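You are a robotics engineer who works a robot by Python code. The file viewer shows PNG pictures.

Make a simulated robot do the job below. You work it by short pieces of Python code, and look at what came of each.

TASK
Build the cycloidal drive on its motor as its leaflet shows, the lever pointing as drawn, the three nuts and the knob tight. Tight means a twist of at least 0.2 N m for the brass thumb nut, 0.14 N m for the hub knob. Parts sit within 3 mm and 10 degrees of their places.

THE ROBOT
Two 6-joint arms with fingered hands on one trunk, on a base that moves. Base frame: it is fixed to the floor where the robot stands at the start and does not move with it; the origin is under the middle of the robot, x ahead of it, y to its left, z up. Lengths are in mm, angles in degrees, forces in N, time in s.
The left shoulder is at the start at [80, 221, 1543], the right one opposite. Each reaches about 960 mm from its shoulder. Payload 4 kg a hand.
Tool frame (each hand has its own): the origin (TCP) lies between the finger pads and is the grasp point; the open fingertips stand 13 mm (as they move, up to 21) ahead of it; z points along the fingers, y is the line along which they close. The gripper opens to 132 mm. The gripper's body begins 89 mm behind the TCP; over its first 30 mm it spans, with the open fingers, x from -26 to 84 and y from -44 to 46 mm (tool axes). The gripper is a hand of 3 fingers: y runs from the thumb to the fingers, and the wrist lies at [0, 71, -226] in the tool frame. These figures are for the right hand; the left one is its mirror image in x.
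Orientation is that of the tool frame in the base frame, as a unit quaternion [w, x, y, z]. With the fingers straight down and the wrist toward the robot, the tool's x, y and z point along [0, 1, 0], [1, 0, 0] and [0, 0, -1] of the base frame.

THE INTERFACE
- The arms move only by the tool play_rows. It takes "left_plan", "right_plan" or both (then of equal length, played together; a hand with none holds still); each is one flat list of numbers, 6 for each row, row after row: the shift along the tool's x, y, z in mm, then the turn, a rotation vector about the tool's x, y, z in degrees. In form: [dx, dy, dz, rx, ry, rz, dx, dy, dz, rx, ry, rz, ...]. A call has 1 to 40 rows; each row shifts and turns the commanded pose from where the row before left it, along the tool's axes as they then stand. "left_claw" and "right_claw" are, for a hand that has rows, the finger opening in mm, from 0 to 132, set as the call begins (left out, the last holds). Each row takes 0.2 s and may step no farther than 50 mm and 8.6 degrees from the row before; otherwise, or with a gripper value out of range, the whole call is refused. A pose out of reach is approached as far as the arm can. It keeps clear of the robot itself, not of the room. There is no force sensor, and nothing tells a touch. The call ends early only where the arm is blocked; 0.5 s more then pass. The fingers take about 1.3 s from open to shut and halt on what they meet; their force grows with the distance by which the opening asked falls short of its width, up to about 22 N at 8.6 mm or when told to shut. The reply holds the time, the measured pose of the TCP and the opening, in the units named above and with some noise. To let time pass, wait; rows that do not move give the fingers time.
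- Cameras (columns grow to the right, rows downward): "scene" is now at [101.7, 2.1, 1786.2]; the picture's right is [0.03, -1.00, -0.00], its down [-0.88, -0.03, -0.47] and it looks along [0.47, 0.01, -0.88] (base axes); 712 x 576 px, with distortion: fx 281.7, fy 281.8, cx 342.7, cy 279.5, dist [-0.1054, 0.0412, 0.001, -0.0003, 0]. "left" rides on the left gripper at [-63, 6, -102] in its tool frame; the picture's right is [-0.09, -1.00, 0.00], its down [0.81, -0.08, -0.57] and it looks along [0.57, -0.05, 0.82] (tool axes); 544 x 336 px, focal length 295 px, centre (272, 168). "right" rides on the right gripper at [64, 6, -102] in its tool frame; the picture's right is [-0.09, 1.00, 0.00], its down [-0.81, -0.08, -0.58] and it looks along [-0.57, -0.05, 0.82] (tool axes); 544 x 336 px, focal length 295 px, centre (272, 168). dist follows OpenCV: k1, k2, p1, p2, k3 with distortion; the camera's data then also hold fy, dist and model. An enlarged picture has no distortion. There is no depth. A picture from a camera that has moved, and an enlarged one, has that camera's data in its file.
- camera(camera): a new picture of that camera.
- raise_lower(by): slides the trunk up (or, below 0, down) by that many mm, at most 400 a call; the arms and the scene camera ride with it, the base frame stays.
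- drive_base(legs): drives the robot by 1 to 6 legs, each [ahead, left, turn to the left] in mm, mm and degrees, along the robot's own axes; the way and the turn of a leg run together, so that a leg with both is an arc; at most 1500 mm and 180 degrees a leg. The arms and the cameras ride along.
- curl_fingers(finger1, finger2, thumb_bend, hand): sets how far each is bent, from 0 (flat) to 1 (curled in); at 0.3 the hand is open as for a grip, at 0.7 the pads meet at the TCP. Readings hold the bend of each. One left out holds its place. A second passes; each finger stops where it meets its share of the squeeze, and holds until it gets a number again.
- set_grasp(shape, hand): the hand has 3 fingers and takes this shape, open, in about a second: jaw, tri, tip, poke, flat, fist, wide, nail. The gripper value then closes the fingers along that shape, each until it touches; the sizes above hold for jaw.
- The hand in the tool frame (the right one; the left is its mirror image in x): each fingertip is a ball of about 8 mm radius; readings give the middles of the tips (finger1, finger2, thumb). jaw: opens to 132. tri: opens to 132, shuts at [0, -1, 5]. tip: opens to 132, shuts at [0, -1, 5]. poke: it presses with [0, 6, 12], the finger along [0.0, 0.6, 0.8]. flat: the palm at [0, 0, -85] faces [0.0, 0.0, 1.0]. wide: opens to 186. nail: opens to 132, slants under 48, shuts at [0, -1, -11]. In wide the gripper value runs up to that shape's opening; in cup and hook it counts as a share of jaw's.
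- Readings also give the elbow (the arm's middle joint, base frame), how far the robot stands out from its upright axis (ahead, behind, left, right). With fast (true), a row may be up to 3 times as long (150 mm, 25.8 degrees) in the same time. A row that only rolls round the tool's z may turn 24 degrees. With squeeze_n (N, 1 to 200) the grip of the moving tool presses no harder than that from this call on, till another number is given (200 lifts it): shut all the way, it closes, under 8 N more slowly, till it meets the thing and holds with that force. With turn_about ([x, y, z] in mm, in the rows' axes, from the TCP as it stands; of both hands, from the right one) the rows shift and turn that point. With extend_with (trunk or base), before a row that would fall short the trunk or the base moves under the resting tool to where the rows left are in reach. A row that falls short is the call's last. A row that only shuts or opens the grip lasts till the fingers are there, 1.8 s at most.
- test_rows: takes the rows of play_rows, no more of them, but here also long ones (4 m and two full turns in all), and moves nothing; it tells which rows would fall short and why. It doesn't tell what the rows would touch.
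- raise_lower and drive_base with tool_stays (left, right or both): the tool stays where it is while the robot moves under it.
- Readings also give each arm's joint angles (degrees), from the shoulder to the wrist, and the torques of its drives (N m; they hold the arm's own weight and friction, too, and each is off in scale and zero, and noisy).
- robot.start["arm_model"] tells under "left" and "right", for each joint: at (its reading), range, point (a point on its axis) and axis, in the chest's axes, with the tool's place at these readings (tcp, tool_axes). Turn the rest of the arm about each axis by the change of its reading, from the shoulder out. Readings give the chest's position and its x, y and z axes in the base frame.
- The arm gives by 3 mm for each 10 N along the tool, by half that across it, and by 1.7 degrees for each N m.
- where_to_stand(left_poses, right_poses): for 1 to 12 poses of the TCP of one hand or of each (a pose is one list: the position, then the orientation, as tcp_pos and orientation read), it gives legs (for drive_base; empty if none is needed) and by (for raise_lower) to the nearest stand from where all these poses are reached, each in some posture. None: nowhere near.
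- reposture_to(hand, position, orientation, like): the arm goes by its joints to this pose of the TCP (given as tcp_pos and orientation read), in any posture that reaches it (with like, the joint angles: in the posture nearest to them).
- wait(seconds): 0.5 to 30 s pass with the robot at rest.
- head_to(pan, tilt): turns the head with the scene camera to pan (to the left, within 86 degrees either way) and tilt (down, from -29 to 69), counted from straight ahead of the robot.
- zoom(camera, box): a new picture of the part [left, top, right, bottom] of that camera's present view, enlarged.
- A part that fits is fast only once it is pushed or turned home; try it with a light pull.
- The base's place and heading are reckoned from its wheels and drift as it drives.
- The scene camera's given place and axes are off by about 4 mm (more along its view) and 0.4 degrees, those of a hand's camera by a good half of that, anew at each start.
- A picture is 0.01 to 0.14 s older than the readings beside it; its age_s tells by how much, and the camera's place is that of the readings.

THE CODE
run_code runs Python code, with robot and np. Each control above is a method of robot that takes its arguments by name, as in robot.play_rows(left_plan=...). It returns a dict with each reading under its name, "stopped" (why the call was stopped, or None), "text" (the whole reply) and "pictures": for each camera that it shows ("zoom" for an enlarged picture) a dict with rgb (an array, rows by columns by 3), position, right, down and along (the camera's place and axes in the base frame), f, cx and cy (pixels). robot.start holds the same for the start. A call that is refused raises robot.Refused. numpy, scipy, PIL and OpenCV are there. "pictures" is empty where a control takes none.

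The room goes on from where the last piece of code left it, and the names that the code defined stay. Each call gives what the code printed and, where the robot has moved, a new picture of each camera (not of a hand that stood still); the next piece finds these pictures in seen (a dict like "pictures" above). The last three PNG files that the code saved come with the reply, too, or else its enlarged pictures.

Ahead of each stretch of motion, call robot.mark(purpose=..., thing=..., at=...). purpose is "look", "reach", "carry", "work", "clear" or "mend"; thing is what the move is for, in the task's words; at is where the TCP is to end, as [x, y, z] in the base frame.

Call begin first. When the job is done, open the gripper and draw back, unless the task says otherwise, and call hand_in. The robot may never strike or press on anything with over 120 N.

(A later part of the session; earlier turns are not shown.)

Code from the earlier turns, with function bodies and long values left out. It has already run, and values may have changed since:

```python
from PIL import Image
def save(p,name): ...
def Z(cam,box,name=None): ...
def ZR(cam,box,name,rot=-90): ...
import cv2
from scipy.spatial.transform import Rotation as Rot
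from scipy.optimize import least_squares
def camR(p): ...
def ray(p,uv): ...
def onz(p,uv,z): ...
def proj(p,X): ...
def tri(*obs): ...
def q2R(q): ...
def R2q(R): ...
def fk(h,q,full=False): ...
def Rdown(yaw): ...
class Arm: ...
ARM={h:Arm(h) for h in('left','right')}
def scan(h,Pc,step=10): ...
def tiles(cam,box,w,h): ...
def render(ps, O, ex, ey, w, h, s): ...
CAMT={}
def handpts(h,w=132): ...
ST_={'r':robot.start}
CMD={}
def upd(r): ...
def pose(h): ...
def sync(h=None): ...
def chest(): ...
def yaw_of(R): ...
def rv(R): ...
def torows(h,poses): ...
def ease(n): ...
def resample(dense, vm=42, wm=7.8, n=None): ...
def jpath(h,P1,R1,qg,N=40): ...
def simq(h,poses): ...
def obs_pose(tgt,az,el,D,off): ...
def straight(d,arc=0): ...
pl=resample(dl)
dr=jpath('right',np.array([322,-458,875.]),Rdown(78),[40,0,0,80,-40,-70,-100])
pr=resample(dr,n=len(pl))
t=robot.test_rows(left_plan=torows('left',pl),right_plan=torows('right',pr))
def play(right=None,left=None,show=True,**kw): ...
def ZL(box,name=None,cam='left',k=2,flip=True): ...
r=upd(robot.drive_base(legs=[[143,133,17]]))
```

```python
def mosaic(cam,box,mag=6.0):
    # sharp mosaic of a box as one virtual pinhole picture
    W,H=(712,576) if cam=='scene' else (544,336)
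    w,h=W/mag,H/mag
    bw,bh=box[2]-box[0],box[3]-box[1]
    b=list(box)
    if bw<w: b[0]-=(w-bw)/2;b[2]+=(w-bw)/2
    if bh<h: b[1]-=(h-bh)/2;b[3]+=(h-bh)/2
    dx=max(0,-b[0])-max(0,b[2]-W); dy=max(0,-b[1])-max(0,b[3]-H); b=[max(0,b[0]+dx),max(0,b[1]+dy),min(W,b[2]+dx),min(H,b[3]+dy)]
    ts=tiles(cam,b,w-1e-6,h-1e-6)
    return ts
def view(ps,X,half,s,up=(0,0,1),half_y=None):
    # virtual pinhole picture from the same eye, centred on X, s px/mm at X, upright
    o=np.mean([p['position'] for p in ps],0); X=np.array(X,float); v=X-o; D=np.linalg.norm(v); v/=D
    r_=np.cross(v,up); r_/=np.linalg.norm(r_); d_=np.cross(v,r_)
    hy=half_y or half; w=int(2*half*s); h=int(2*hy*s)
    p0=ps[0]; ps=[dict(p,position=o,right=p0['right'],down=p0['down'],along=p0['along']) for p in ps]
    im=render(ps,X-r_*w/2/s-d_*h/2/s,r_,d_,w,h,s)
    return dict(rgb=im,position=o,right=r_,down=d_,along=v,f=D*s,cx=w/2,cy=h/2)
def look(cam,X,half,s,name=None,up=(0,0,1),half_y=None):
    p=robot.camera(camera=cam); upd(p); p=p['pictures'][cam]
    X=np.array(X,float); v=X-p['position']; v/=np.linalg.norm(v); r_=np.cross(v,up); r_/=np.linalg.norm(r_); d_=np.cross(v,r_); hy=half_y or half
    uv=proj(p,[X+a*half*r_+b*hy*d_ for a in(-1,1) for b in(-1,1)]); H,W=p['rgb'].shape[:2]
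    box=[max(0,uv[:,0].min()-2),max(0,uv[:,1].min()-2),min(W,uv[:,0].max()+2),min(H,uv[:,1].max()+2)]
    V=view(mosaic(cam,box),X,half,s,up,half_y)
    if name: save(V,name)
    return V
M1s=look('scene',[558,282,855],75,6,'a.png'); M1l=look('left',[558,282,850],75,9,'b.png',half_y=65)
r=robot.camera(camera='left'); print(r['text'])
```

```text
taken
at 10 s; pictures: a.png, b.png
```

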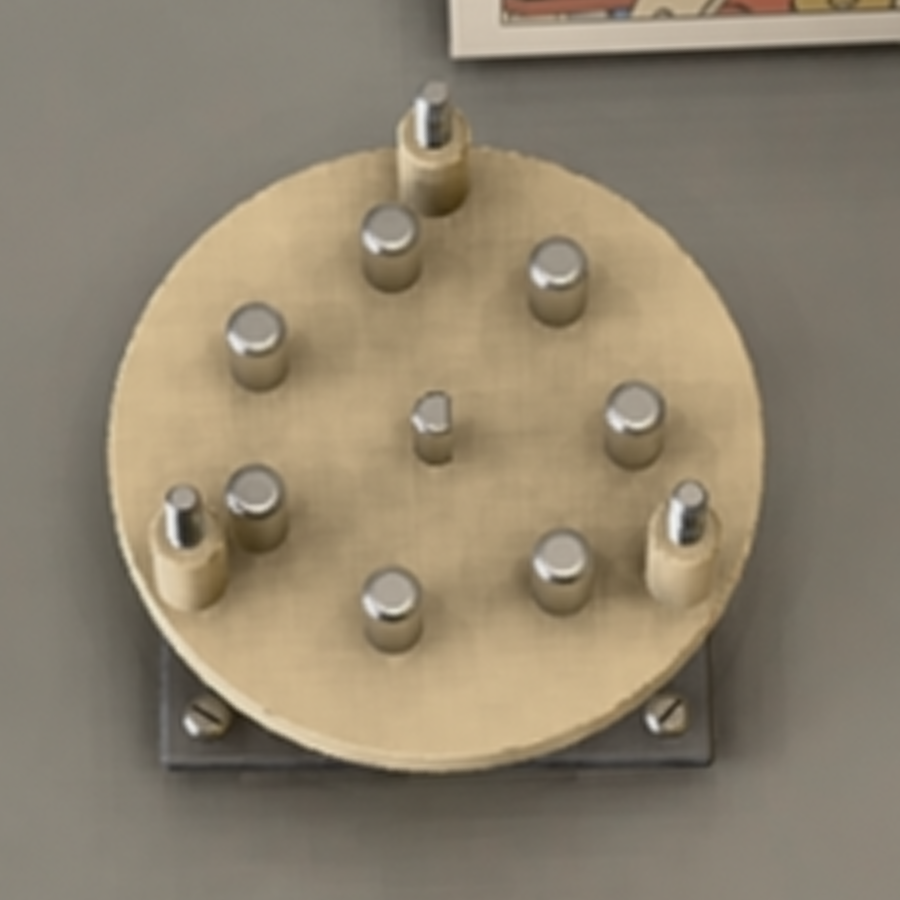

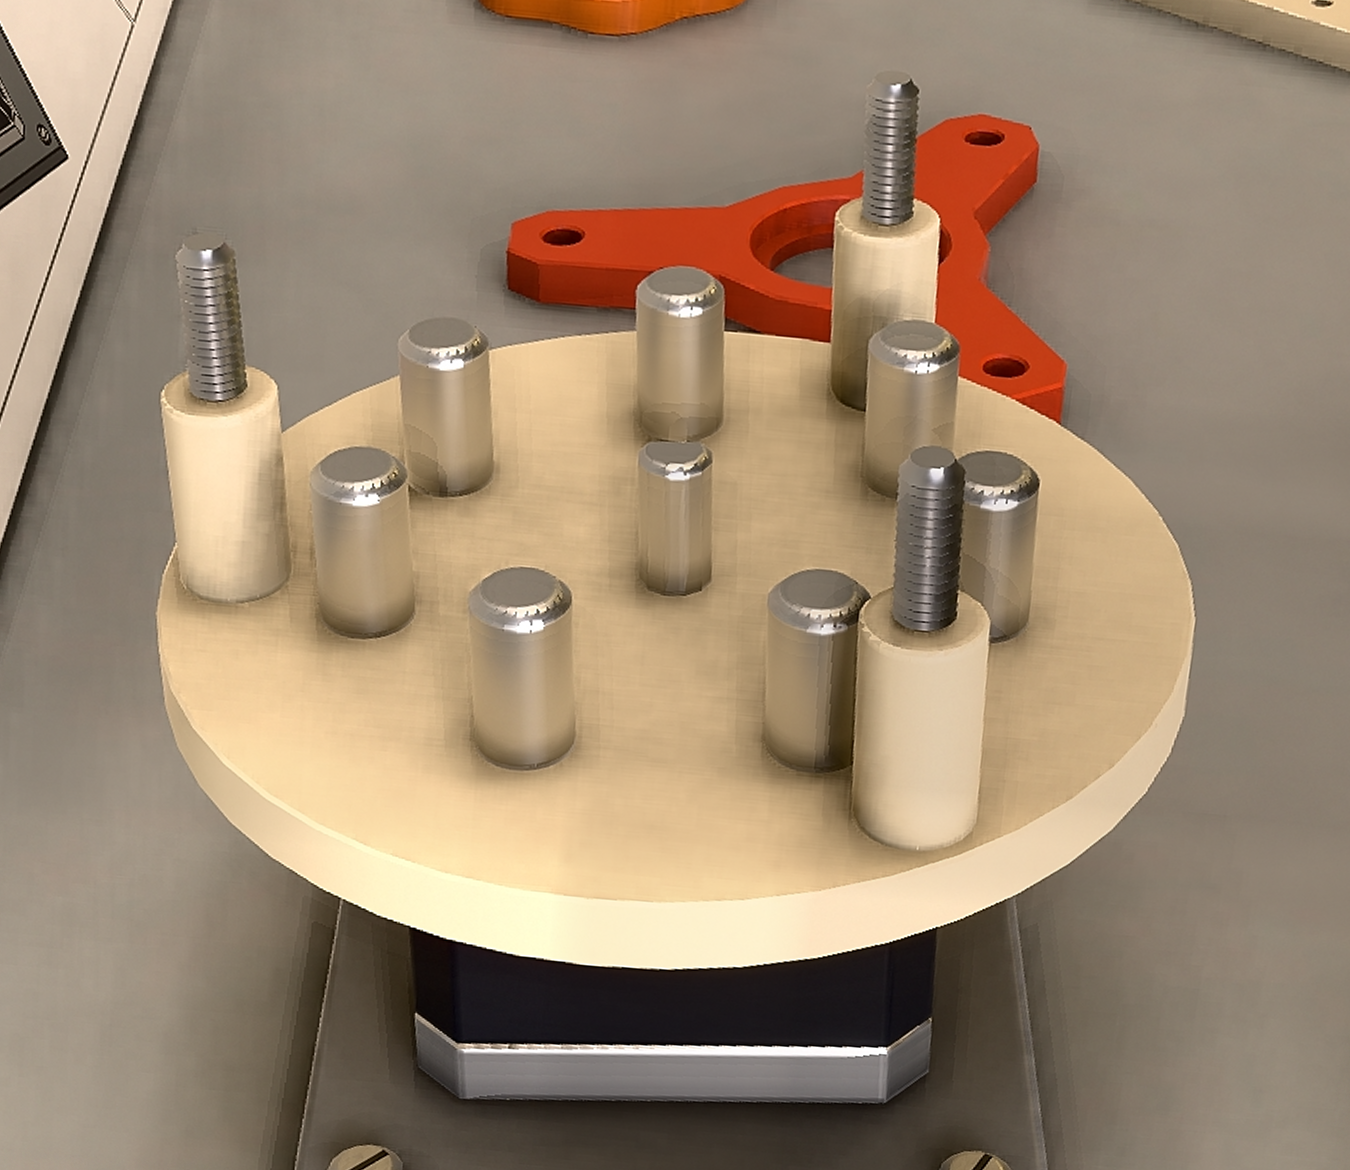

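```python
sp=np.array([(636,405),(558,260),(390,226),(256,326),(255,487),(391,591),(561,552),(433,91),(182,495),(690,491)],float)
lp=np.array([(680,280),(443,332),(358,463),(520,586),(818,587),(999,467),(914,334),(205,242),(932,457),(893,78)],float)
for a_,b_ in zip(sp,lp): print(tri((M1s,a_),(M1l,b_)))
def mpts(x):
    cx,cy,th,zp,Rp,zs,Rs=x[:7]; a=np.radians(th+np.r_[np.arange(7)*360/7,90,210,330]); R=np.r_[[Rp]*7,[Rs]*3]
    return np.c_[cx+R*np.cos(a),cy+R*np.sin(a),np.r_[[zp]*7,[zs]*3]]
def f(x):
    X=mpts(x); s=dict(M1s,position=M1s['position']+x[7:10])
    return np.r_[(proj(M1l,X)-lp).ravel(),(proj(s,X)-sp).ravel(),x[7:10]/5]
o=least_squares(f,[558,282,-73,865,33,890,47,0,0,0]); print(o.x,o.fun.round(1))
MX=o.x
def zon(p,uv,xy):
    o_,d=ray(p,uv); t=((np.array(xy)-o_[:2])@d[:2])/(d[:2]@d[:2]); return o_+t*d
X=mpts(MX); vd=M1l['along'][:2]/np.linalg.norm(M1l['along'][:2])
print('plate',zon(M1l,(524,768),X[3,:2]-vd*4.9),zon(M1l,(367,637),X[2,:2]-vd*4.9),zon(M1l,(676,595),MX[:2]-vd*3.9))
print('shaft top',zon(M1l,(675,451),MX[:2]),'post top',zon(M1l,(925,652),X[8,:2]-vd*5.5))
sc_=lambda P:np.linalg.norm(P-M1l['position'])/M1l['f']
print('pin d',102*sc_(X[3]),'shaft d',73*sc_(np.r_[MX[:2],MX[3]]),'stud d',66*sc_(X[8]-[0,0,8]),'post d',131*sc_(X[8]-[0,0,18]))
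```

```text
(array([567.36, 253.05, 872.39]), [0.65, 0.65])
(array([588.79, 272.53, 872.  ]), [0.4, 0.4])
(array([586.99, 301.03, 871.55]), [0.3, 0.3])
(array([563.34, 317.1 , 871.25]), [0.65, 0.65])
(array([535.62, 308.86, 871.8 ]), [1.08, 1.08])
(array([523.97, 282.33, 872.63]), [1.54, 1.54])
(array([538.76, 257.72, 872.74]), [1.03, 1.03])
(array([603.5 , 298.42, 893.39]), [0.09, 0.09])
(array([523.43, 316.69, 893.52]), [1.25, 1.25])
(array([546.95, 239.03, 894.6 ]), [1.09, 1.09])
[554.28 293.34 -73.08 877.22  32.81 898.34  46.58  -3.64   8.85   2.78] [ 0.4 -0.8 -0.5 -1.4 -0.5 -0.4  0.   0.1  2.9  1.9 -6.9  1.1  1.4  0.4  0.8 -1.3  1.7  0.2  0.4 -0.  -0.4 -1.2  0.2 -0.9  0.1 -1.3 -0.8 -0.7 -0.6  0.8  0.3
 -1.1  1.2 -0.1  0.4  1.2  0.5  1.2 -0.9  2.1 -0.7  1.8  0.6]
plate [557.72 330.4  859.38] [580.93 314.15 859.19] [553.04 297.04 859.23]
shaft top [554.34 293.36 874.52] post top [518.92 330.47 881.35]
pin d 9.670022500838037 shaft d 7.514855871112838 stud d 5.902787510354712 post d 11.955408585376093
at 10 s; pictures: none, as the robot has not moved
```

```python
for h in('left','right'):
    P,R=pose(h); print(h,P)
    for i in range(4):
        p=robot.camera(camera=h)['pictures'][h]; print('  ',p['position'],R.T@(p['position']-P),rv(camR(p)@R@CAMT[h][1].T))
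print(robot.camera(camera='left').keys())
Y1=look('right',[563,-195,808],18,25,'a.png')
G1=look('right',[628,-169,808],18,25,'b.png')
B1=look('right',[573,-113,808],36,14,'c.png')
```

```text
left [506.7 440.  992. ]
   [ 472.5  547.1 1034.6] [ -62.63    6.36 -102.43] [-0.06 -0.05  0.12]
   [ 472.5  547.1 1034.6] [ -62.63    6.36 -102.43] [-0.06 -0.05  0.12]
   [ 472.5  547.1 1034.6] [ -62.63    6.36 -102.43] [-0.06 -0.05  0.12]
   [ 472.5  547.1 1034.6] [ -62.63    6.36 -102.43] [-0.06 -0.05  0.12]
right [ 560.2 -194.9  918.9]
   [ 495.5 -194.  1021.7] [  64.36    6.79 -102.79] [ 0.02 -0.02  0.06]
   [ 495.5 -194.  1021.7] [  64.36    6.79 -102.79] [ 0.02 -0.02  0.06]
   [ 495.5 -194.  1021.7] [  64.36    6.79 -102.79] [ 0.02 -0.02  0.06]
   [ 495.5 -194.  1021.7] [  64.36    6.79 -102.79] [ 0.02 -0.02  0.06]
dict_keys(['stopped', 'text', 'taken', 'pictures'])
at 10 s; pictures: a.png, b.png, c.png
```

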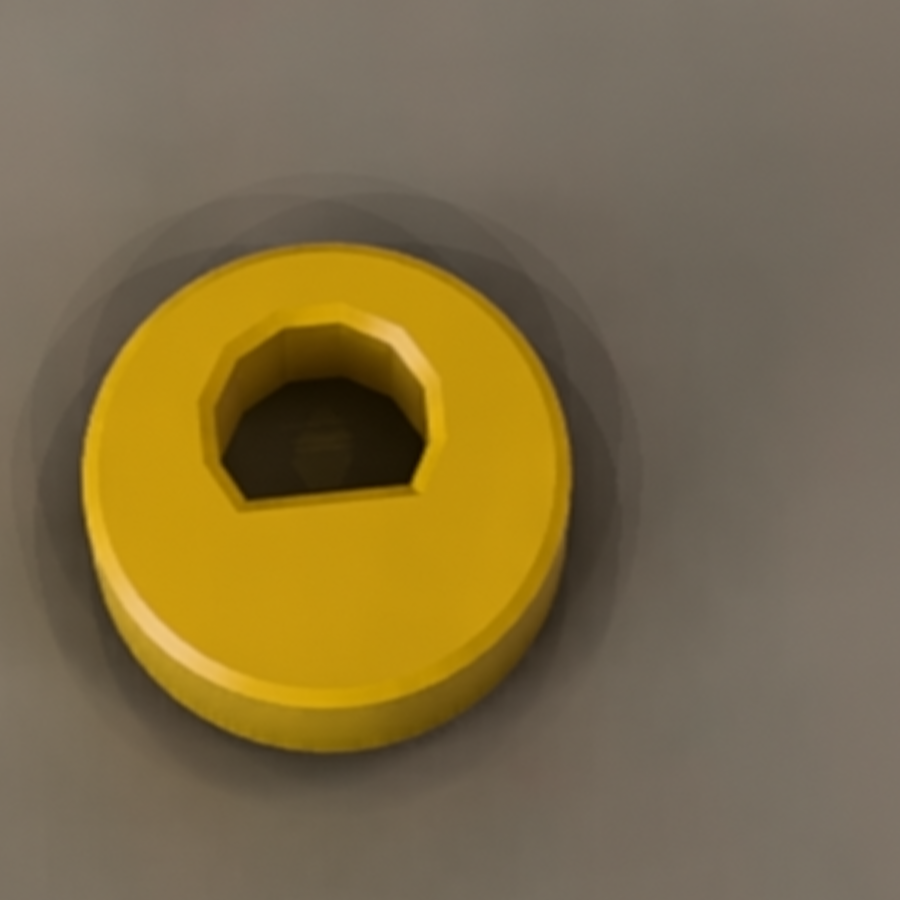

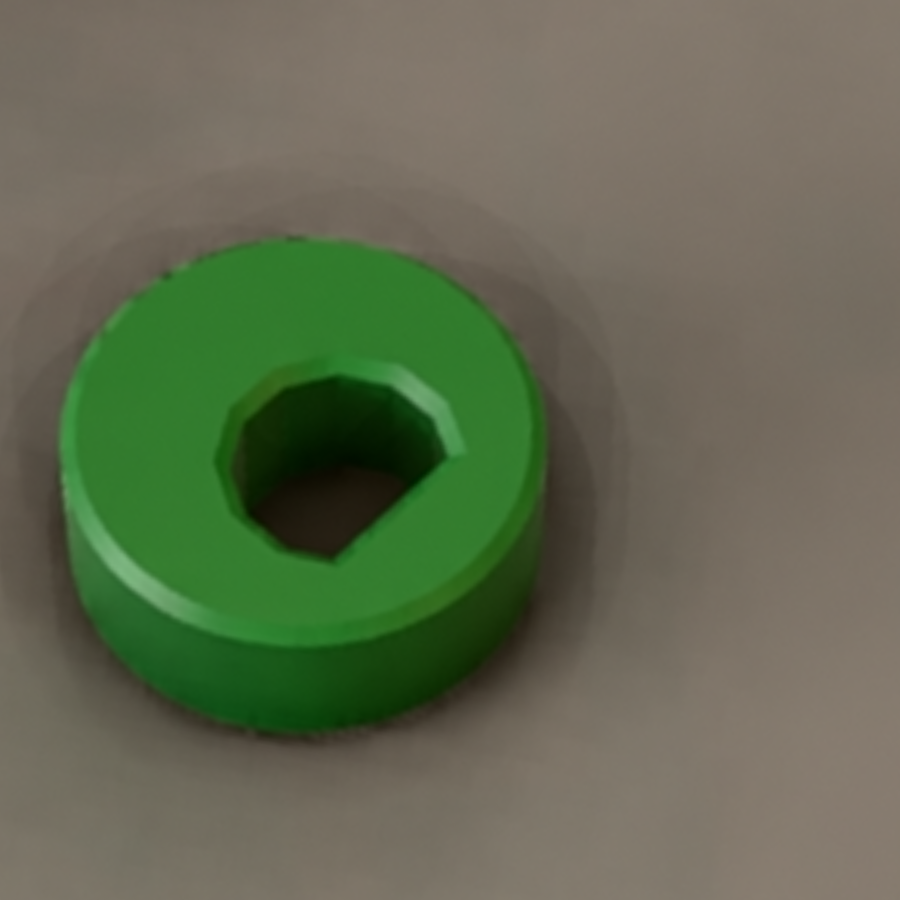

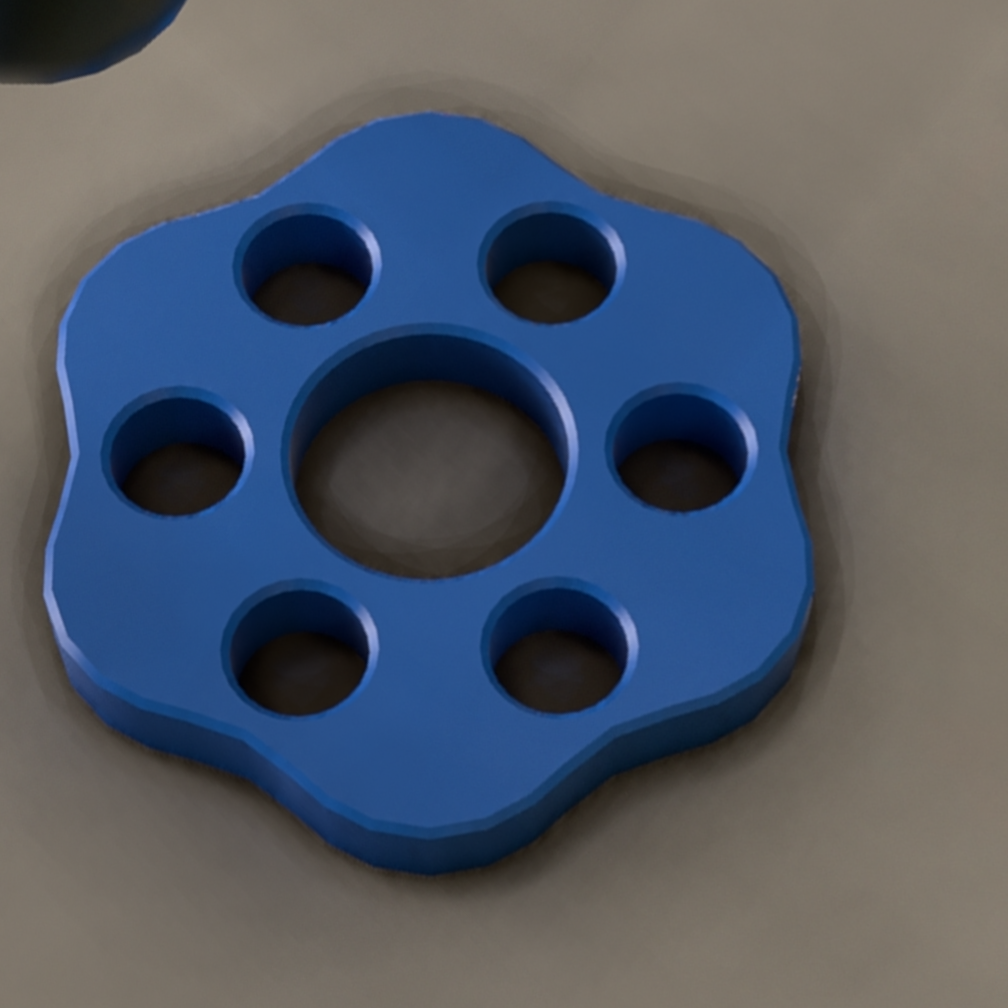

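```python
CT={'right':np.array([64,6,-102.]),'left':np.array([-63,6,-102.])}
def campose(h):
    p=robot.camera(camera=h)['pictures'][h]; R=camR(p).T@CAMT[h][1]; return p['position']-R@CT[h],R
def line(h,P1,R1=None,vm=42,wm=7.8,n=None,start=None):
    P0,R0=start or CMD[h]; R1=R0 if R1 is None else R1
    return resample([(P0,R0),(np.array(P1,float),R1)],vm,wm,n)
def ang(v): return np.degrees(np.arctan2(v[1],v[0]))
a_,b_=onz(Y1,(245,503),808),onz(Y1,(413,485),808); print('flat normal',ang(b_-a_)-90)
yc=(onz(Y1,(330,245),807.4)+onz(Y1,(326,707),807.4))/2; print(yc,onz(Y1,(83,475),807.4)-onz(Y1,(572,475),807.4))
print(campose('right')[0],CMD['right'][0])
robot.mark(purpose='reach',thing='yellow cam',at=[float(yc[0]),float(yc[1]),805])
r=upd(robot.set_grasp(shape='nail',hand='right')); print(r['right_fingertips'],r['right_width'],r['right_bend'])
CMD['right']=campose('right')
r=play(right=line('right',[yc[0],yc[1],850],Rdown(95),vm=14),right_claw=32)
print(r['right_fingertips'],r['right_bend'],campose('right')[0])
P=pose('right')[0]
H1=look('left',P+[0,0,25],60,7,'a.png')
Y2=look('right',[yc[0],yc[1],820],45,10,'b.png')
```

```text
flat normal -174.44890681615894
[ 562.3 -190.1  807.4] [ 0.29 19.59  0.  ]
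[ 559.8  -194.11  919.71] [ 560.2 -194.9  918.9]
[[11.8, 74.1, 4.7], [-12.1, 74.3, 4.9], [-0.1, -75.3, 3.6]] 132.0 [0.3, 0.3, 0.3]
right t 13.4 pos [ 563.  -191.4  850.5] err [ 0.7 -1.3  0.5] rot err [ 0.   -0.    0.04] yaw 95.0 w 31.5
[[12.5, 22.8, -10.2], [-11.3, 22.7, -11.0], [-0.6, -23.4, -13.1]] [0.66, 0.66, 0.48] [ 562.43 -191.29  850.37]
at 13 s; pictures: scene, right, a.png, b.png
```

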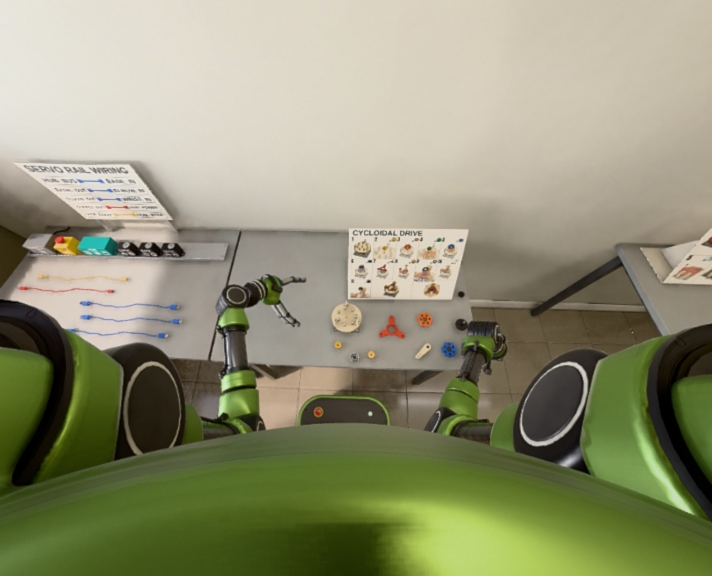

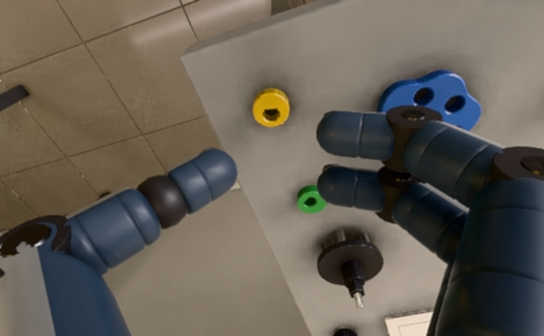

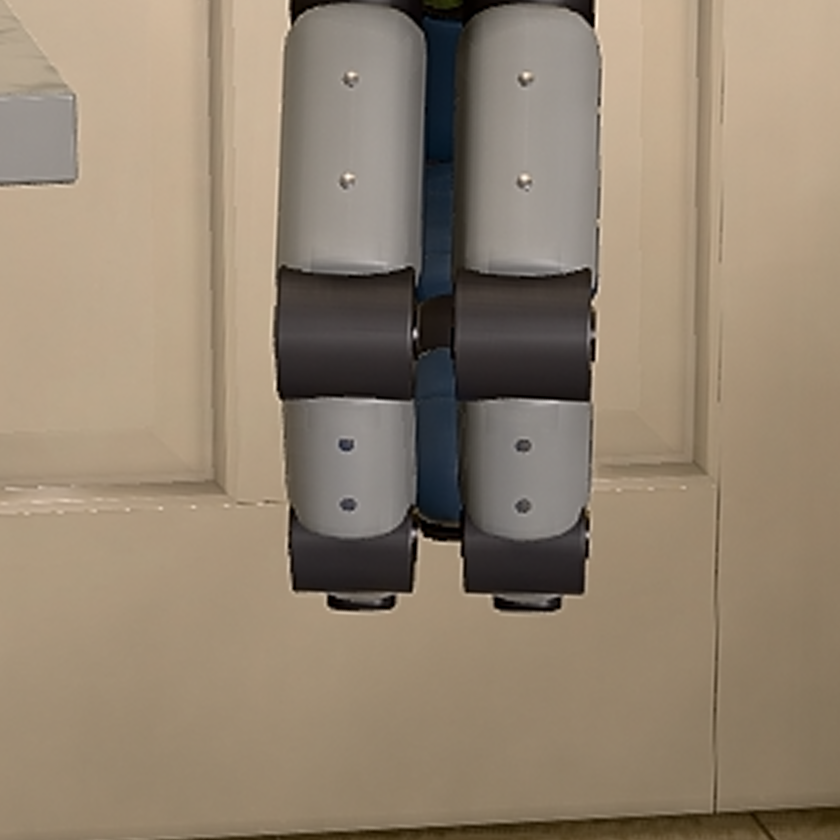

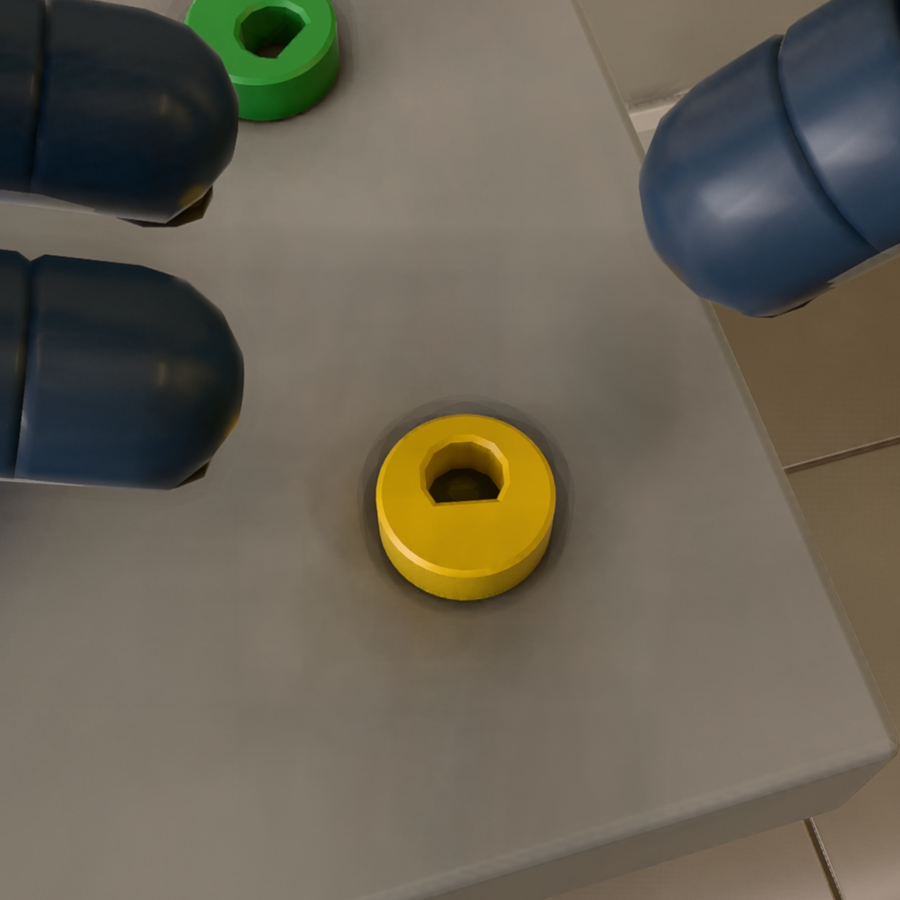

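```python
for a_,b_ in [((245,503),(436,502)),((413,485),(497,499))]: print(tri((Y1,a_),(Y2,b_)))
LOG=[]
def log():
    r=ST_['r']; c=campose('right'); q=np.array(r['right_joint angles']); cp,cr=chest(); p,R,_,_=ARM['right'].fk(q)
    LOG.append((r['t'],CMD['right'],pose('right'),c,q)); print(r['t'],'tcp',pose('right')[0],'cam',c[0],'fk',cr@p+cp,'yaw %.2f %.2f'%(yaw_of(pose('right')[1]),yaw_of(c[1])))
log()
r=upd(robot.set_grasp(shape='jaw',hand='right')); log()
r=play(right=line('right',[562.3,-190.1,832],n=4),right_claw=30); log(); print(r['right_fingertips'],r['right_bend'])
Y3=look('right',[yc[0],yc[1],818],36,12,'a.png')
```

```text
(array([ 557.94, -187.93,  817.26]), [0.83, 0.83])
(array([ 558.79, -194.21,  816.39]), [0.71, 0.71])
13.4 tcp [ 563.  -191.4  850.5] cam [ 562.43 -191.29  850.37] fk [ 559.85 -190.94  852.1 ] yaw 95.04 95.02
14.3 tcp [ 562.9 -191.4  850.5] cam [ 562.41 -191.27  850.46] fk [ 559.85 -191.04  852.1 ] yaw 95.04 95.02
right t 15.7 pos [ 561.5 -190.4  833.4] err [-0.8 -0.3  1.4] rot err [-0.    0.11  0.04] yaw 95.0 w 48.6
15.7 tcp [ 561.5 -190.4  833.4] cam [ 562.97 -190.35  832.93] fk [ 560.25 -190.83  833.8 ] yaw 95.04 95.04
[[12.2, 32.2, 5.7], [-12.4, 32.0, 5.2], [-0.3, -34.5, 5.7]] [0.56, 0.56, 0.55]
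at 16 s; pictures: scene, right, a.png
```

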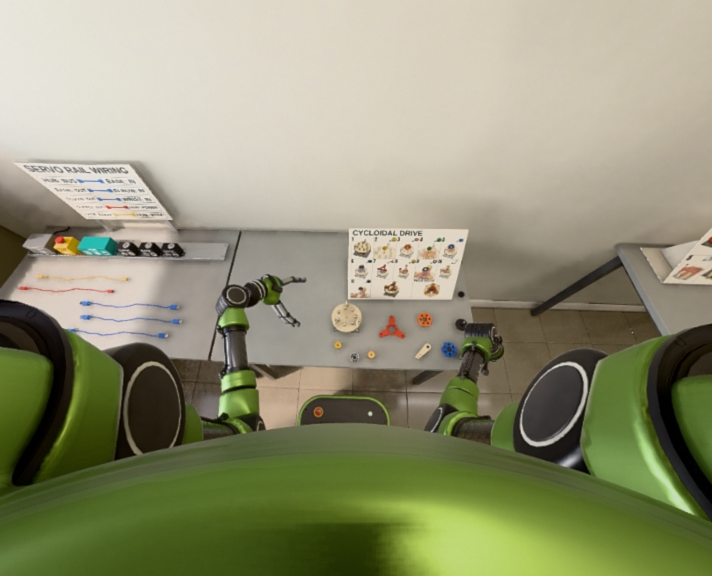

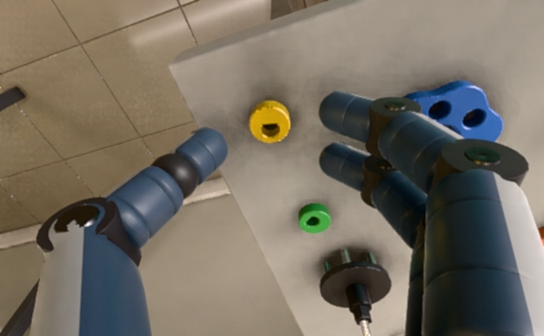

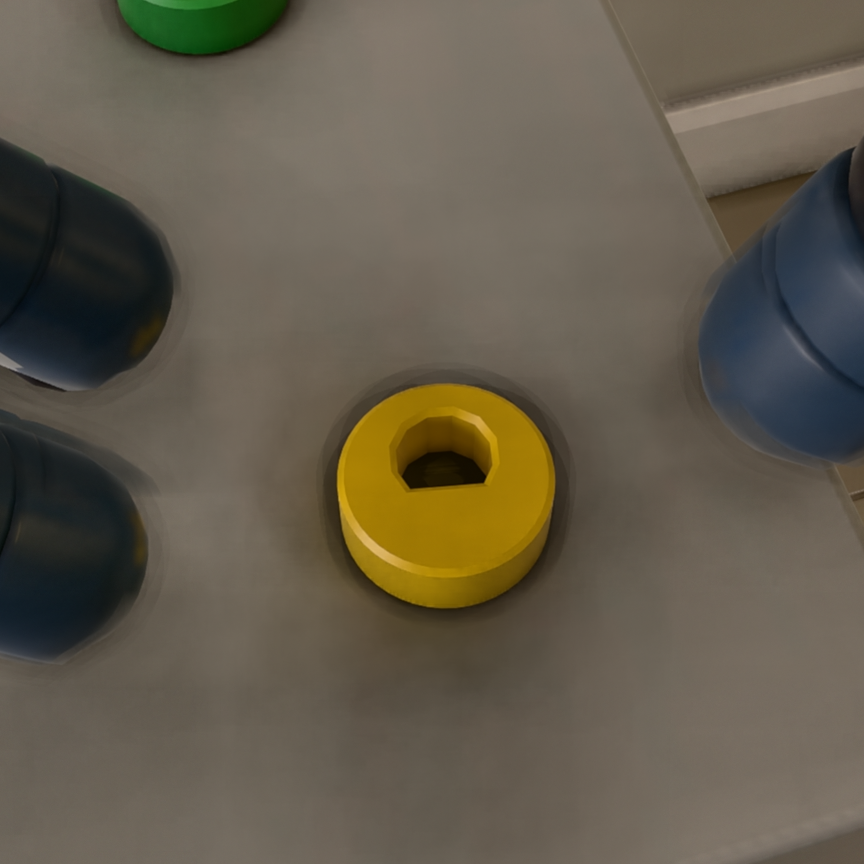

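```python
for a_,b_,c_ in [((245,503),(436,502),(410,489)),((413,485),(497,499),(486,484))]: print(tri((Y1,a_),(Y2,b_),(Y3,c_)),tri((Y1,a_),(Y3,c_)))
for V,w in((Y1,489),(Y2,179),(Y3,217)): print(V['position'],w/V['f'])
# depth from apparent size
A_=np.array([[1/ (w/V['f'])] for V,w in((Y1,489),(Y2,179),(Y3,217))])
for z in(808,812,814,816,818):
    print(z,[(onz(V,c,z)[:2].round(1).tolist(),round(np.linalg.norm(onz(V,c,z)-V['position'])*w/V['f'],2)) for V,w,c in((Y1,489,(327.5,475)),(Y2,179,(466,495)),(Y3,217,(446,480)))])
Y4=look('right',[560,-190,835],55,8,'a.png',half_y=40)
P=pose('right')[0]
H1=look('scene',P+[0,0,25],70,5,'b.png')
```

```text
(array([ 558.67, -188.  ,  815.05]), [0.97, 0.73, 0.31]) (array([ 558.88, -187.63,  814.39]), [0.62, 0.62])
(array([ 559.35, -194.37,  814.62]), [0.87, 0.58, 0.33]) (array([ 559.53, -194.09,  814.13]), [0.59, 0.59])
[ 495.5 -194.  1021.7] 0.0872788744910611
[ 498.2 -190.9  952.4] 0.12168516298264635
[ 498.71 -190.    935.  ] 0.1357984573417707
808 [([562.0, -190.1], np.float64(19.54)), ([562.8, -191.8], np.float64(19.25)), ([562.9, -191.3], np.float64(19.32))]
812 [([560.8, -190.2], np.float64(19.17)), ([561.0, -191.8], np.float64(18.71)), ([560.8, -191.3], np.float64(18.71))]
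814 [([560.2, -190.2], np.float64(18.99)), ([560.1, -191.8], np.float64(18.45)), ([559.8, -191.3], np.float64(18.41))]
816 [([559.5, -190.2], np.float64(18.81)), ([559.2, -191.8], np.float64(18.18)), ([558.8, -191.3], np.float64(18.11))]
818 [([558.9, -190.3], np.float64(18.62)), ([558.3, -191.8], np.float64(17.91)), ([557.8, -191.2], np.float64(17.8))]
at 16 s; pictures: a.png, b.png
```

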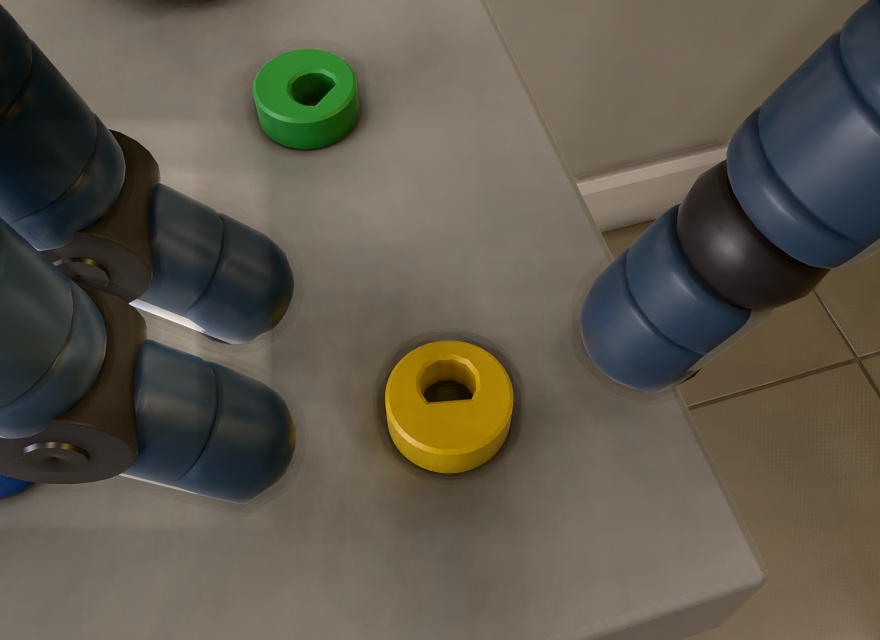

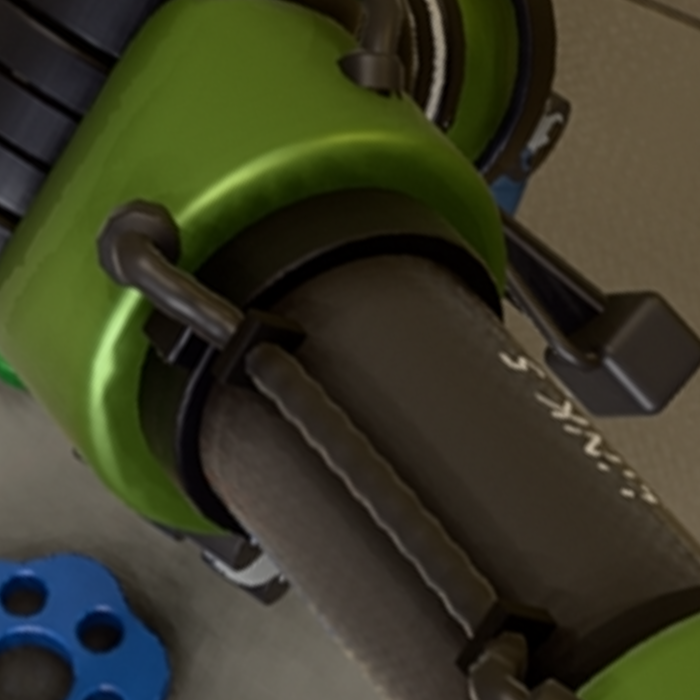

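```python
def toolcam(V,h='right'):
    # the same picture with camera data in the tool frame (nominal mount)
    P,R=campose(h); return dict(V,position=R.T@(V['position']-P),right=R.T@V['right'],down=R.T@V['down'],along=R.T@V['along'])
def onx(p,uv,x):
    o,d=ray(p,uv); return o+d*(x-o[0])/d[0]
T=toolcam(Y4)
print('near tip',onx(T,(233,435),12),'far tip',onx(T,(240,290),-12),'thumb',onx(T,(640,330),0))
print('near DIP',onx(T,(57,460),22),'far DIP',onx(T,(80,272),-2),'thumb IP',onx(T,(752,237),0))
p=toolcam(robot.camera(camera='right')['pictures']['right']); save(p,'a.png')
print('PIP',onx(p,(478,158),23),onx(p,(52,222),11))
r=upd(robot.wait(seconds=0.5)); print(r['right_fingertips'],r['right_width'],r['right_bend']); log()
p=toolcam(robot.camera(camera='right')['pictures']['right']); Image.fromarray(p['rgb']).resize((1088,672),Image.LANCZOS).save('a.png')
```

```text
near tip [12.   27.77  7.09] far tip [-12.    27.95   9.92] thumb [  0.   -27.4    9.18]
near DIP [ 22.    42.25 -11.26] far DIP [ -2.    42.64 -10.98] thumb IP [  0.   -37.31 -11.11]
PIP [ 23.    49.37 -45.71] [ 11.   -59.37 -44.41]
[[11.5, 22.1, 4.9], [-12.0, 22.0, 5.2], [-1.0, -22.5, 3.1]] 29.6 [0.62, 0.62, 0.61]
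16.4 tcp [ 561.4 -190.4  833.5] cam [ 562.88 -190.34  832.94] fk [ 560.35 -190.47  833.72] yaw 95.04 95.04
at 16 s; pictures: scene, right, a.png
```

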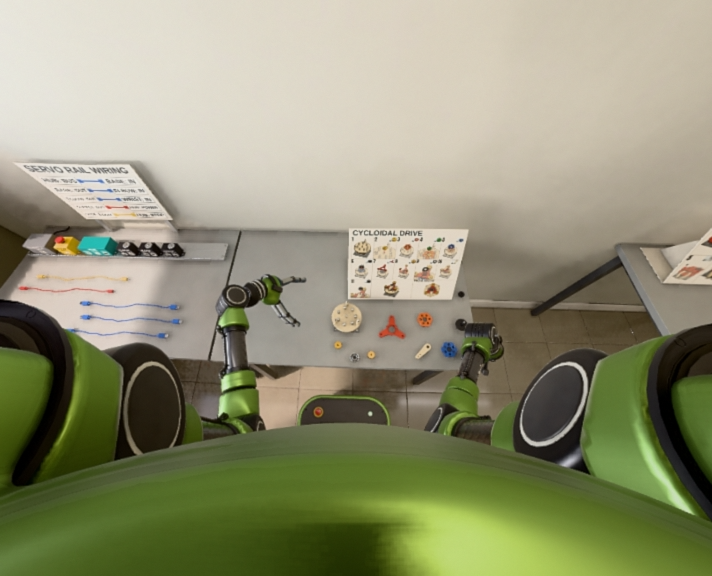

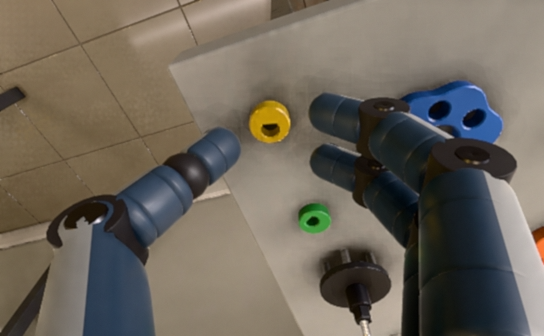

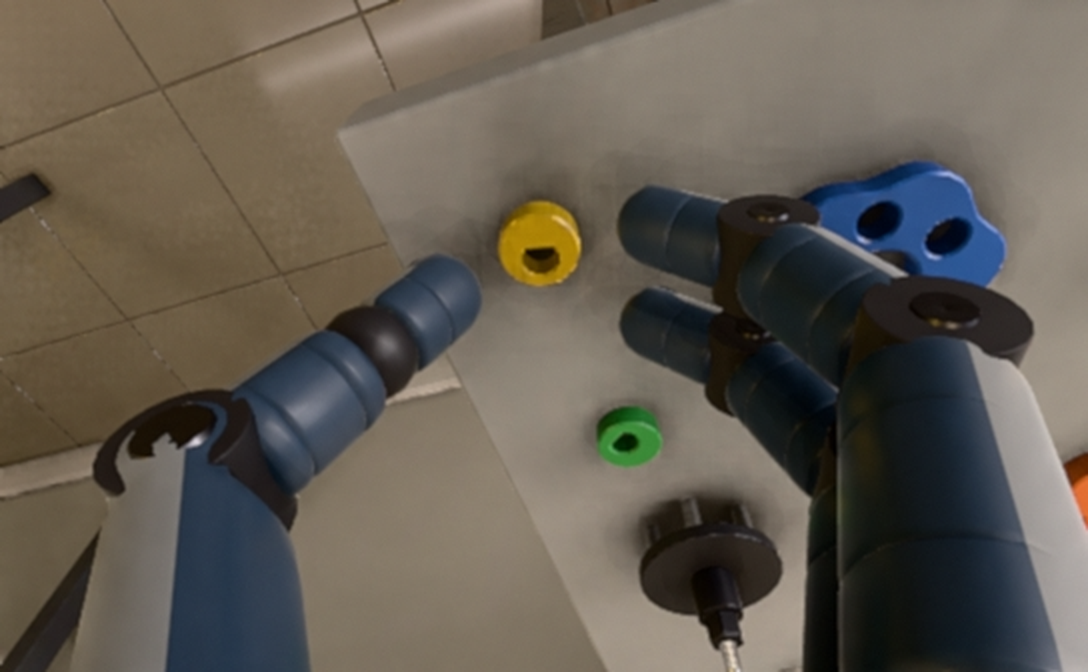

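```python
def tlook(X,half,s,name=None,half_y=None):
    P,R=campose('right'); V=look('right',P+R@np.array(X,float),half,s,None,up=-R[:,2],half_y=half_y); T=toolcam(V)
    if name: save(T,name)
    return T
def draw(V,curves,name,col=(0,255,255)):
    im=V['rgb'].copy()
    for c in curves:
        uv=proj(V,c)
        if len(uv)==1: cv2.drawMarker(im,tuple(np.round(uv[0]).astype(int).tolist()),col,cv2.MARKER_CROSS,10,1)
        else: cv2.polylines(im,[np.round(uv*16).astype(np.int32)],False,col,1,cv2.LINE_AA,4)
    Image.fromarray(im).save(name)
def ballc(V,c,r):
    v=np.array(c)-V['position'];D=np.linalg.norm(v);v/=D;a=np.cross(v,[0,1,0.]);a/=np.linalg.norm(a);b=np.cross(v,a);t=np.linspace(0,2*np.pi,60)[:,None]
    return c+r*D/np.sqrt(D*D-r*r)*(np.cos(t)*a+np.sin(t)*b)
T=tlook([0,0,5],38,14,half_y=24)
draw(T,[ballc(T,np.array(c),8) for c in([12,22.3,5],[-12,22.3,5],[-.3,-22.8,4])],'a.png')
```

```text
at 16 s; pictures: a.png
```

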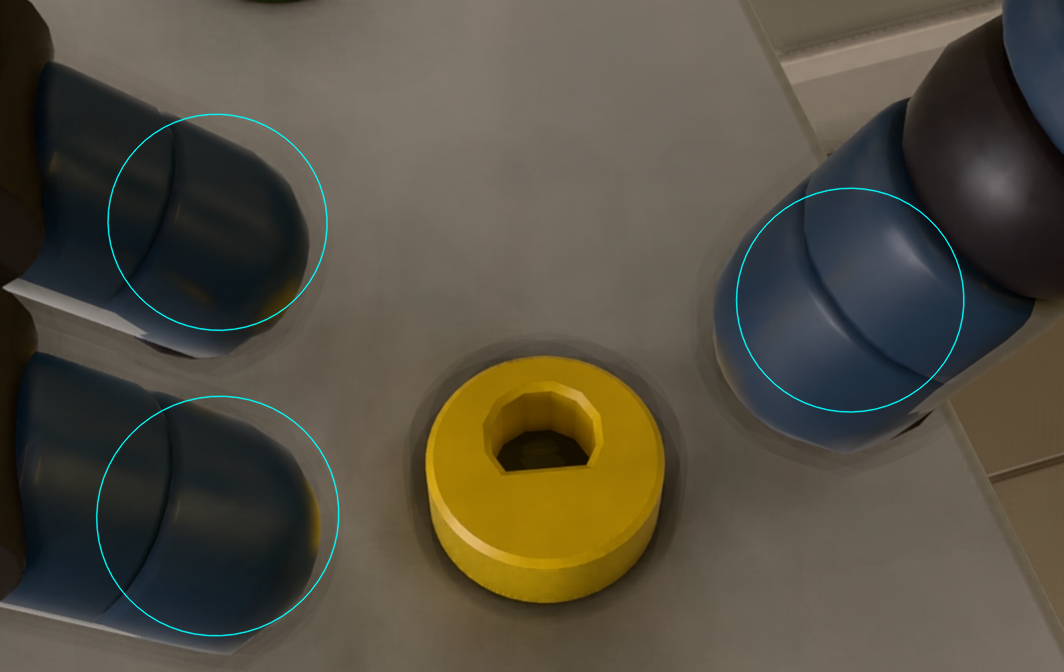

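```python
from scipy.ndimage import map_coordinates, gaussian_filter
def circ(c,r,a0=0,a1=360,n=48):
    t=np.radians(np.linspace(a0,a1,n)); return np.c_[c[0]+r*np.cos(t),c[1]+r*np.sin(t),np.full(n,float(c[2]))]
def seg(a,b,n=12): return np.linspace(np.array(a,float),np.array(b,float),n)
def efit(Vs,model,x0,ks=(10,6,4,3),prior=None,sig=1.3,masks=None,thr=2.0):
    # model(x,i)->list of polylines for view i
    x=np.array(x0,float); G=[gaussian_filter(V['rgb'].astype(float),(sig,sig,0)) for V in Vs]
    for k in ks:
        obs=[]
        for i,V in enumerate(Vs):
            U=[proj(V,c) for c in model(x,i)]; Tn=np.vstack([np.gradient(u,axis=0) for u in U]); U=np.vstack(U)
            Tn/=np.linalg.norm(Tn,axis=1)[:,None]+1e-9; N=np.c_[-Tn[:,1],Tn[:,0]]
            s=np.arange(-k-1,k+1.01,.25); prof=0
            for o in(-2,0,2):
                Q=U[:,None]+s[None,:,None]*N[:,None]+o*Tn[:,None]
                prof=prof+np.stack([map_coordinates(G[i][...,c],[Q[...,1],Q[...,0]],order=1,mode='nearest') for c in range(3)],-1)/3
            g=np.linalg.norm(prof[:,8:]-prof[:,:-8],axis=-1)/2; ss=s[4:-4]
            j=np.argmax(g*np.exp(-.5*(ss/k/1.2)**2)[None],1)
            for _ in range(8):
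                ar=np.arange(len(j)); up=g[ar,np.minimum(j+1,len(ss)-1)]>g[ar,j]; dn=g[ar,np.maximum(j-1,0)]>g[ar,j]; j=j+up-(dn&~up)
            gm=g[np.arange(len(j)),j]; H,W=V['rgb'].shape[:2]
            w=(gm>thr)*(j>0)*(j<len(ss)-1)*np.minimum(1,gm/(3*thr))*(U[:,0]>3)*(U[:,0]<W-3)*(U[:,1]>3)*(U[:,1]<H-3)
            obs.append((U+ss[j][:,None]*N,N,w))
        def f(y):
            r=[((np.vstack([proj(V,c) for c in model(y,i)])-obs[i][0])*obs[i][1]).sum(1)*obs[i][2] for i,V in enumerate(Vs)]
            if prior is not None: r.append((y-np.array(x0))/np.array(prior))
            return np.concatenate(r)
        o=least_squares(f,x,loss='cauchy' if k<8 else 'soft_l1',f_scale=max(1,k/3),x_scale=1.0,diff_step=None); x=o.x
    n=sum(len(b[2]) for b in obs); w=np.concatenate([b[2] for b in obs])>0; res=o.fun[:n][w]
    return x,(round(float(np.median(np.abs(res))),2),int((np.abs(res)<1.5).sum()),n)
def xf(P,x,y,z,th,tx=0,ty=0):
    R=Rot.from_rotvec([tx,ty,0],degrees=True).as_matrix()@Rot.from_euler('z',th,degrees=True).as_matrix(); return P@R.T+np.array([x,y,z])
def camcurves(V,x,y,z,th,sgn,tx=0,ty=0,r=9.8,e=2.2,h=8,rh=4.3,fl=2.7,ch=.6):
    # origin: hole axis at the top face; flat normal along th ; body centre at sgn*e
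    a=ang(V['position']-np.array([x,y,z]))-th; c=[sgn*e,0,0]; b=np.degrees(np.arccos((fl+ch)/(rh+ch))); b2=np.degrees(np.arccos(fl/rh))
    C=[circ([c[0],0,-ch],r,a-85,a+85,24),circ(c,r-ch,a+100,a+260,24),circ([c[0],0,-h+ch],r,a-70,a+70,24),
       circ([0,0,-ch],rh,b2+8,352-b2,24),seg([fl,-2.6,-ch],[fl,2.6,-ch],10)]
    return [xf(k,x,y,z,th,tx,ty) for k in C]
Y5=look('right',[562,-191,806],16,20)
m=lambda x,i:camcurves(Y5,x[0],x[1],807,x[2],1,r=x[3],e=x[4],h=x[5],rh=x[6],fl=x[7])
x,q=efit([Y5],m,[565.5,-191,185.5,9.7,2.3,8,4.2,2.7],ks=(12,8,5,3)); print(x,q); draw(Y5,m(x,0),'a.png')
```

```text
[ 566.05 -191.22  185.02    9.93    1.87    8.22    4.33    2.9 ] (0.39, 89, 106)
at 16 s; pictures: a.png
```

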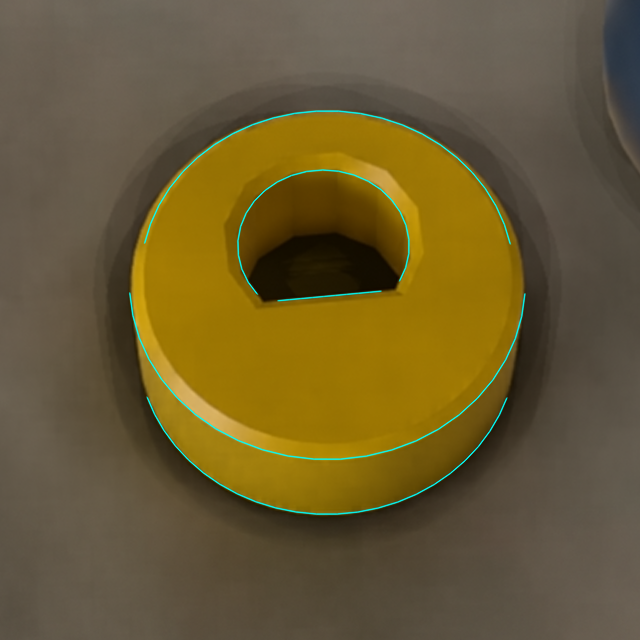

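```python
def camcurves(V,x,y,z,th,sgn,tx=0,ty=0,r=9.8,e=2.0,h=8,rh=4.3,fl=2.8,ch=.6):
    a=ang(V['position']-np.array([x,y,z]))-th; c=[sgn*e,0,0]; b2=np.degrees(np.arccos(fl/rh))
    C=[circ([c[0],0,-ch],r,a-180,a+175,60),circ([c[0],0,-h+ch],r,a-70,a+70,24),
       circ([0,0,-ch],rh,b2+8,352-b2,24),seg([fl,-2.6,-ch],[fl,2.6,-ch],10)]
    return [xf(k,x,y,z,th,tx,ty) for k in C]
for z in(804,808):
  for V,x0 in((Y1,[565.5,-190]),(Y2,[565.5,-191.6]),(Y5,[566,-191.2])):
    m=lambda x,i:camcurves(V,x[0],x[1],z,x[2],1,r=x[3],e=x[4],h=x[5],rh=x[6],fl=x[7])
    x,q=efit([V],m,[x0[0]+(807-z)*.45-.3,x0[1],185.3,9.8,2,8,4.3,2.8],ks=(16,10,5,3)); print(z,x,q)
```

```text
804 [ 565.61 -189.77  192.95    9.57    1.7     3.91    4.38    0.83] (0.6, 64, 118)
804 [ 567.06 -191.59  184.99    9.94    2.07    8.14    4.37    2.94] (0.22, 115, 118)
804 [ 567.62 -191.24  184.82   10.05    2.07    8.32    4.43    2.96] (0.22, 115, 118)
808 [ 564.35 -189.84  185.05    9.78    2.02    8.08    4.28    2.87] (0.27, 114, 118)
808 [ 565.21 -191.57  184.99    9.67    2.01    7.98    4.25    2.86] (0.2, 115, 118)
808 [ 565.53 -191.2   184.84    9.75    2.      8.1     4.29    2.87] (0.22, 115, 118)
at 16 s; pictures: none, as the robot has not moved
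```

```python
def rel(dP,dyaw=0,n=None,vm=12,**kw):
    P,R=CMD['right']; return play(right=line('right',P+np.array(dP,float),Rot.from_euler('z',dyaw,degrees=True).as_matrix()@R,vm=vm,n=n),**kw)
def fitcam(V,x0,sgn,tilt=False,ks=(16,10,5,3),name=None):
    m=lambda x,i:camcurves(V,*x[:4],sgn,*(x[4:6] if tilt else(0,0)),r=9.72,rh=4.26,fl=2.86)
    x,q=efit([V],m,list(x0)+([0,0] if tilt and len(x0)==4 else []),ks=ks)
    if name: draw(V,m(x,0),name)
    return x,q
c0=campose('right')[0]
x,q=fitcam(Y5,[565.5,-191.2,808,185],1); print(x,q,x[:3]-c0)
r=rel(np.array([565.0,-195.0,815.3])-c0,vm=7); log()
V=look('right',[563,-191,806],16,20); c=campose('right')[0]; x,q=fitcam(V,[565.5,-191.2,808,185],1,ks=(30,16,8,4,3)); print(x,q,x[:3]-c, r['right_fingertips'])
r=rel([0,0,-1.5],n=1); log()
V=look('right',[563,-191,806],28,14); c=campose('right')[0]; x,q=fitcam(V,x,1,ks=(20,10,5,3),name='a.png'); print(x,q,x[:3]-c, r['right_fingertips'],r['right_joint torques'])
```

```text
[ 565.27 -191.2   808.49  184.8 ] (0.25, 113, 118) [  2.39  -0.86 -24.45]
right t 17.6 pos [ 564.1 -194.4  815.9] err [-0.32  0.36  1.54] rot err [0.11 0.12 0.04] yaw 95.0 w 30.0
17.6 tcp [ 564.1 -194.4  815.9] cam [ 563.97 -194.52  815.33] fk [ 562.   -195.4   816.52] yaw 95.04 94.93
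[ 564.75 -190.84  808.25  185.14] (0.24, 112, 118) [ 0.78  3.68 -7.08] [[11.5, 23.0, 5.2], [-11.5, 23.1, 4.8], [0.5, -23.6, 3.6]]
right t 18.0 pos [ 564.  -194.5  813.8] err [-0.42  0.26  0.94] rot err [ 0.   -0.    0.04] yaw 95.0 w 30.0
18.0 tcp [ 564.  -194.5  813.8] cam [ 563.28 -196.41  813.13] fk [ 562.13 -195.68  815.78] yaw 95.04 95.05
[ 564.19 -192.27  806.79  185.44] (0.23, 116, 118) [ 0.91  4.13 -6.35] [[11.5, 23.0, 5.2], [-11.5, 23.1, 4.8], [0.5, -23.6, 3.6]] [-0.69, 6.19, 0.39, 4.93, -0.59, 0.07, -0.06]
at 18 s; pictures: scene, right, a.png
```

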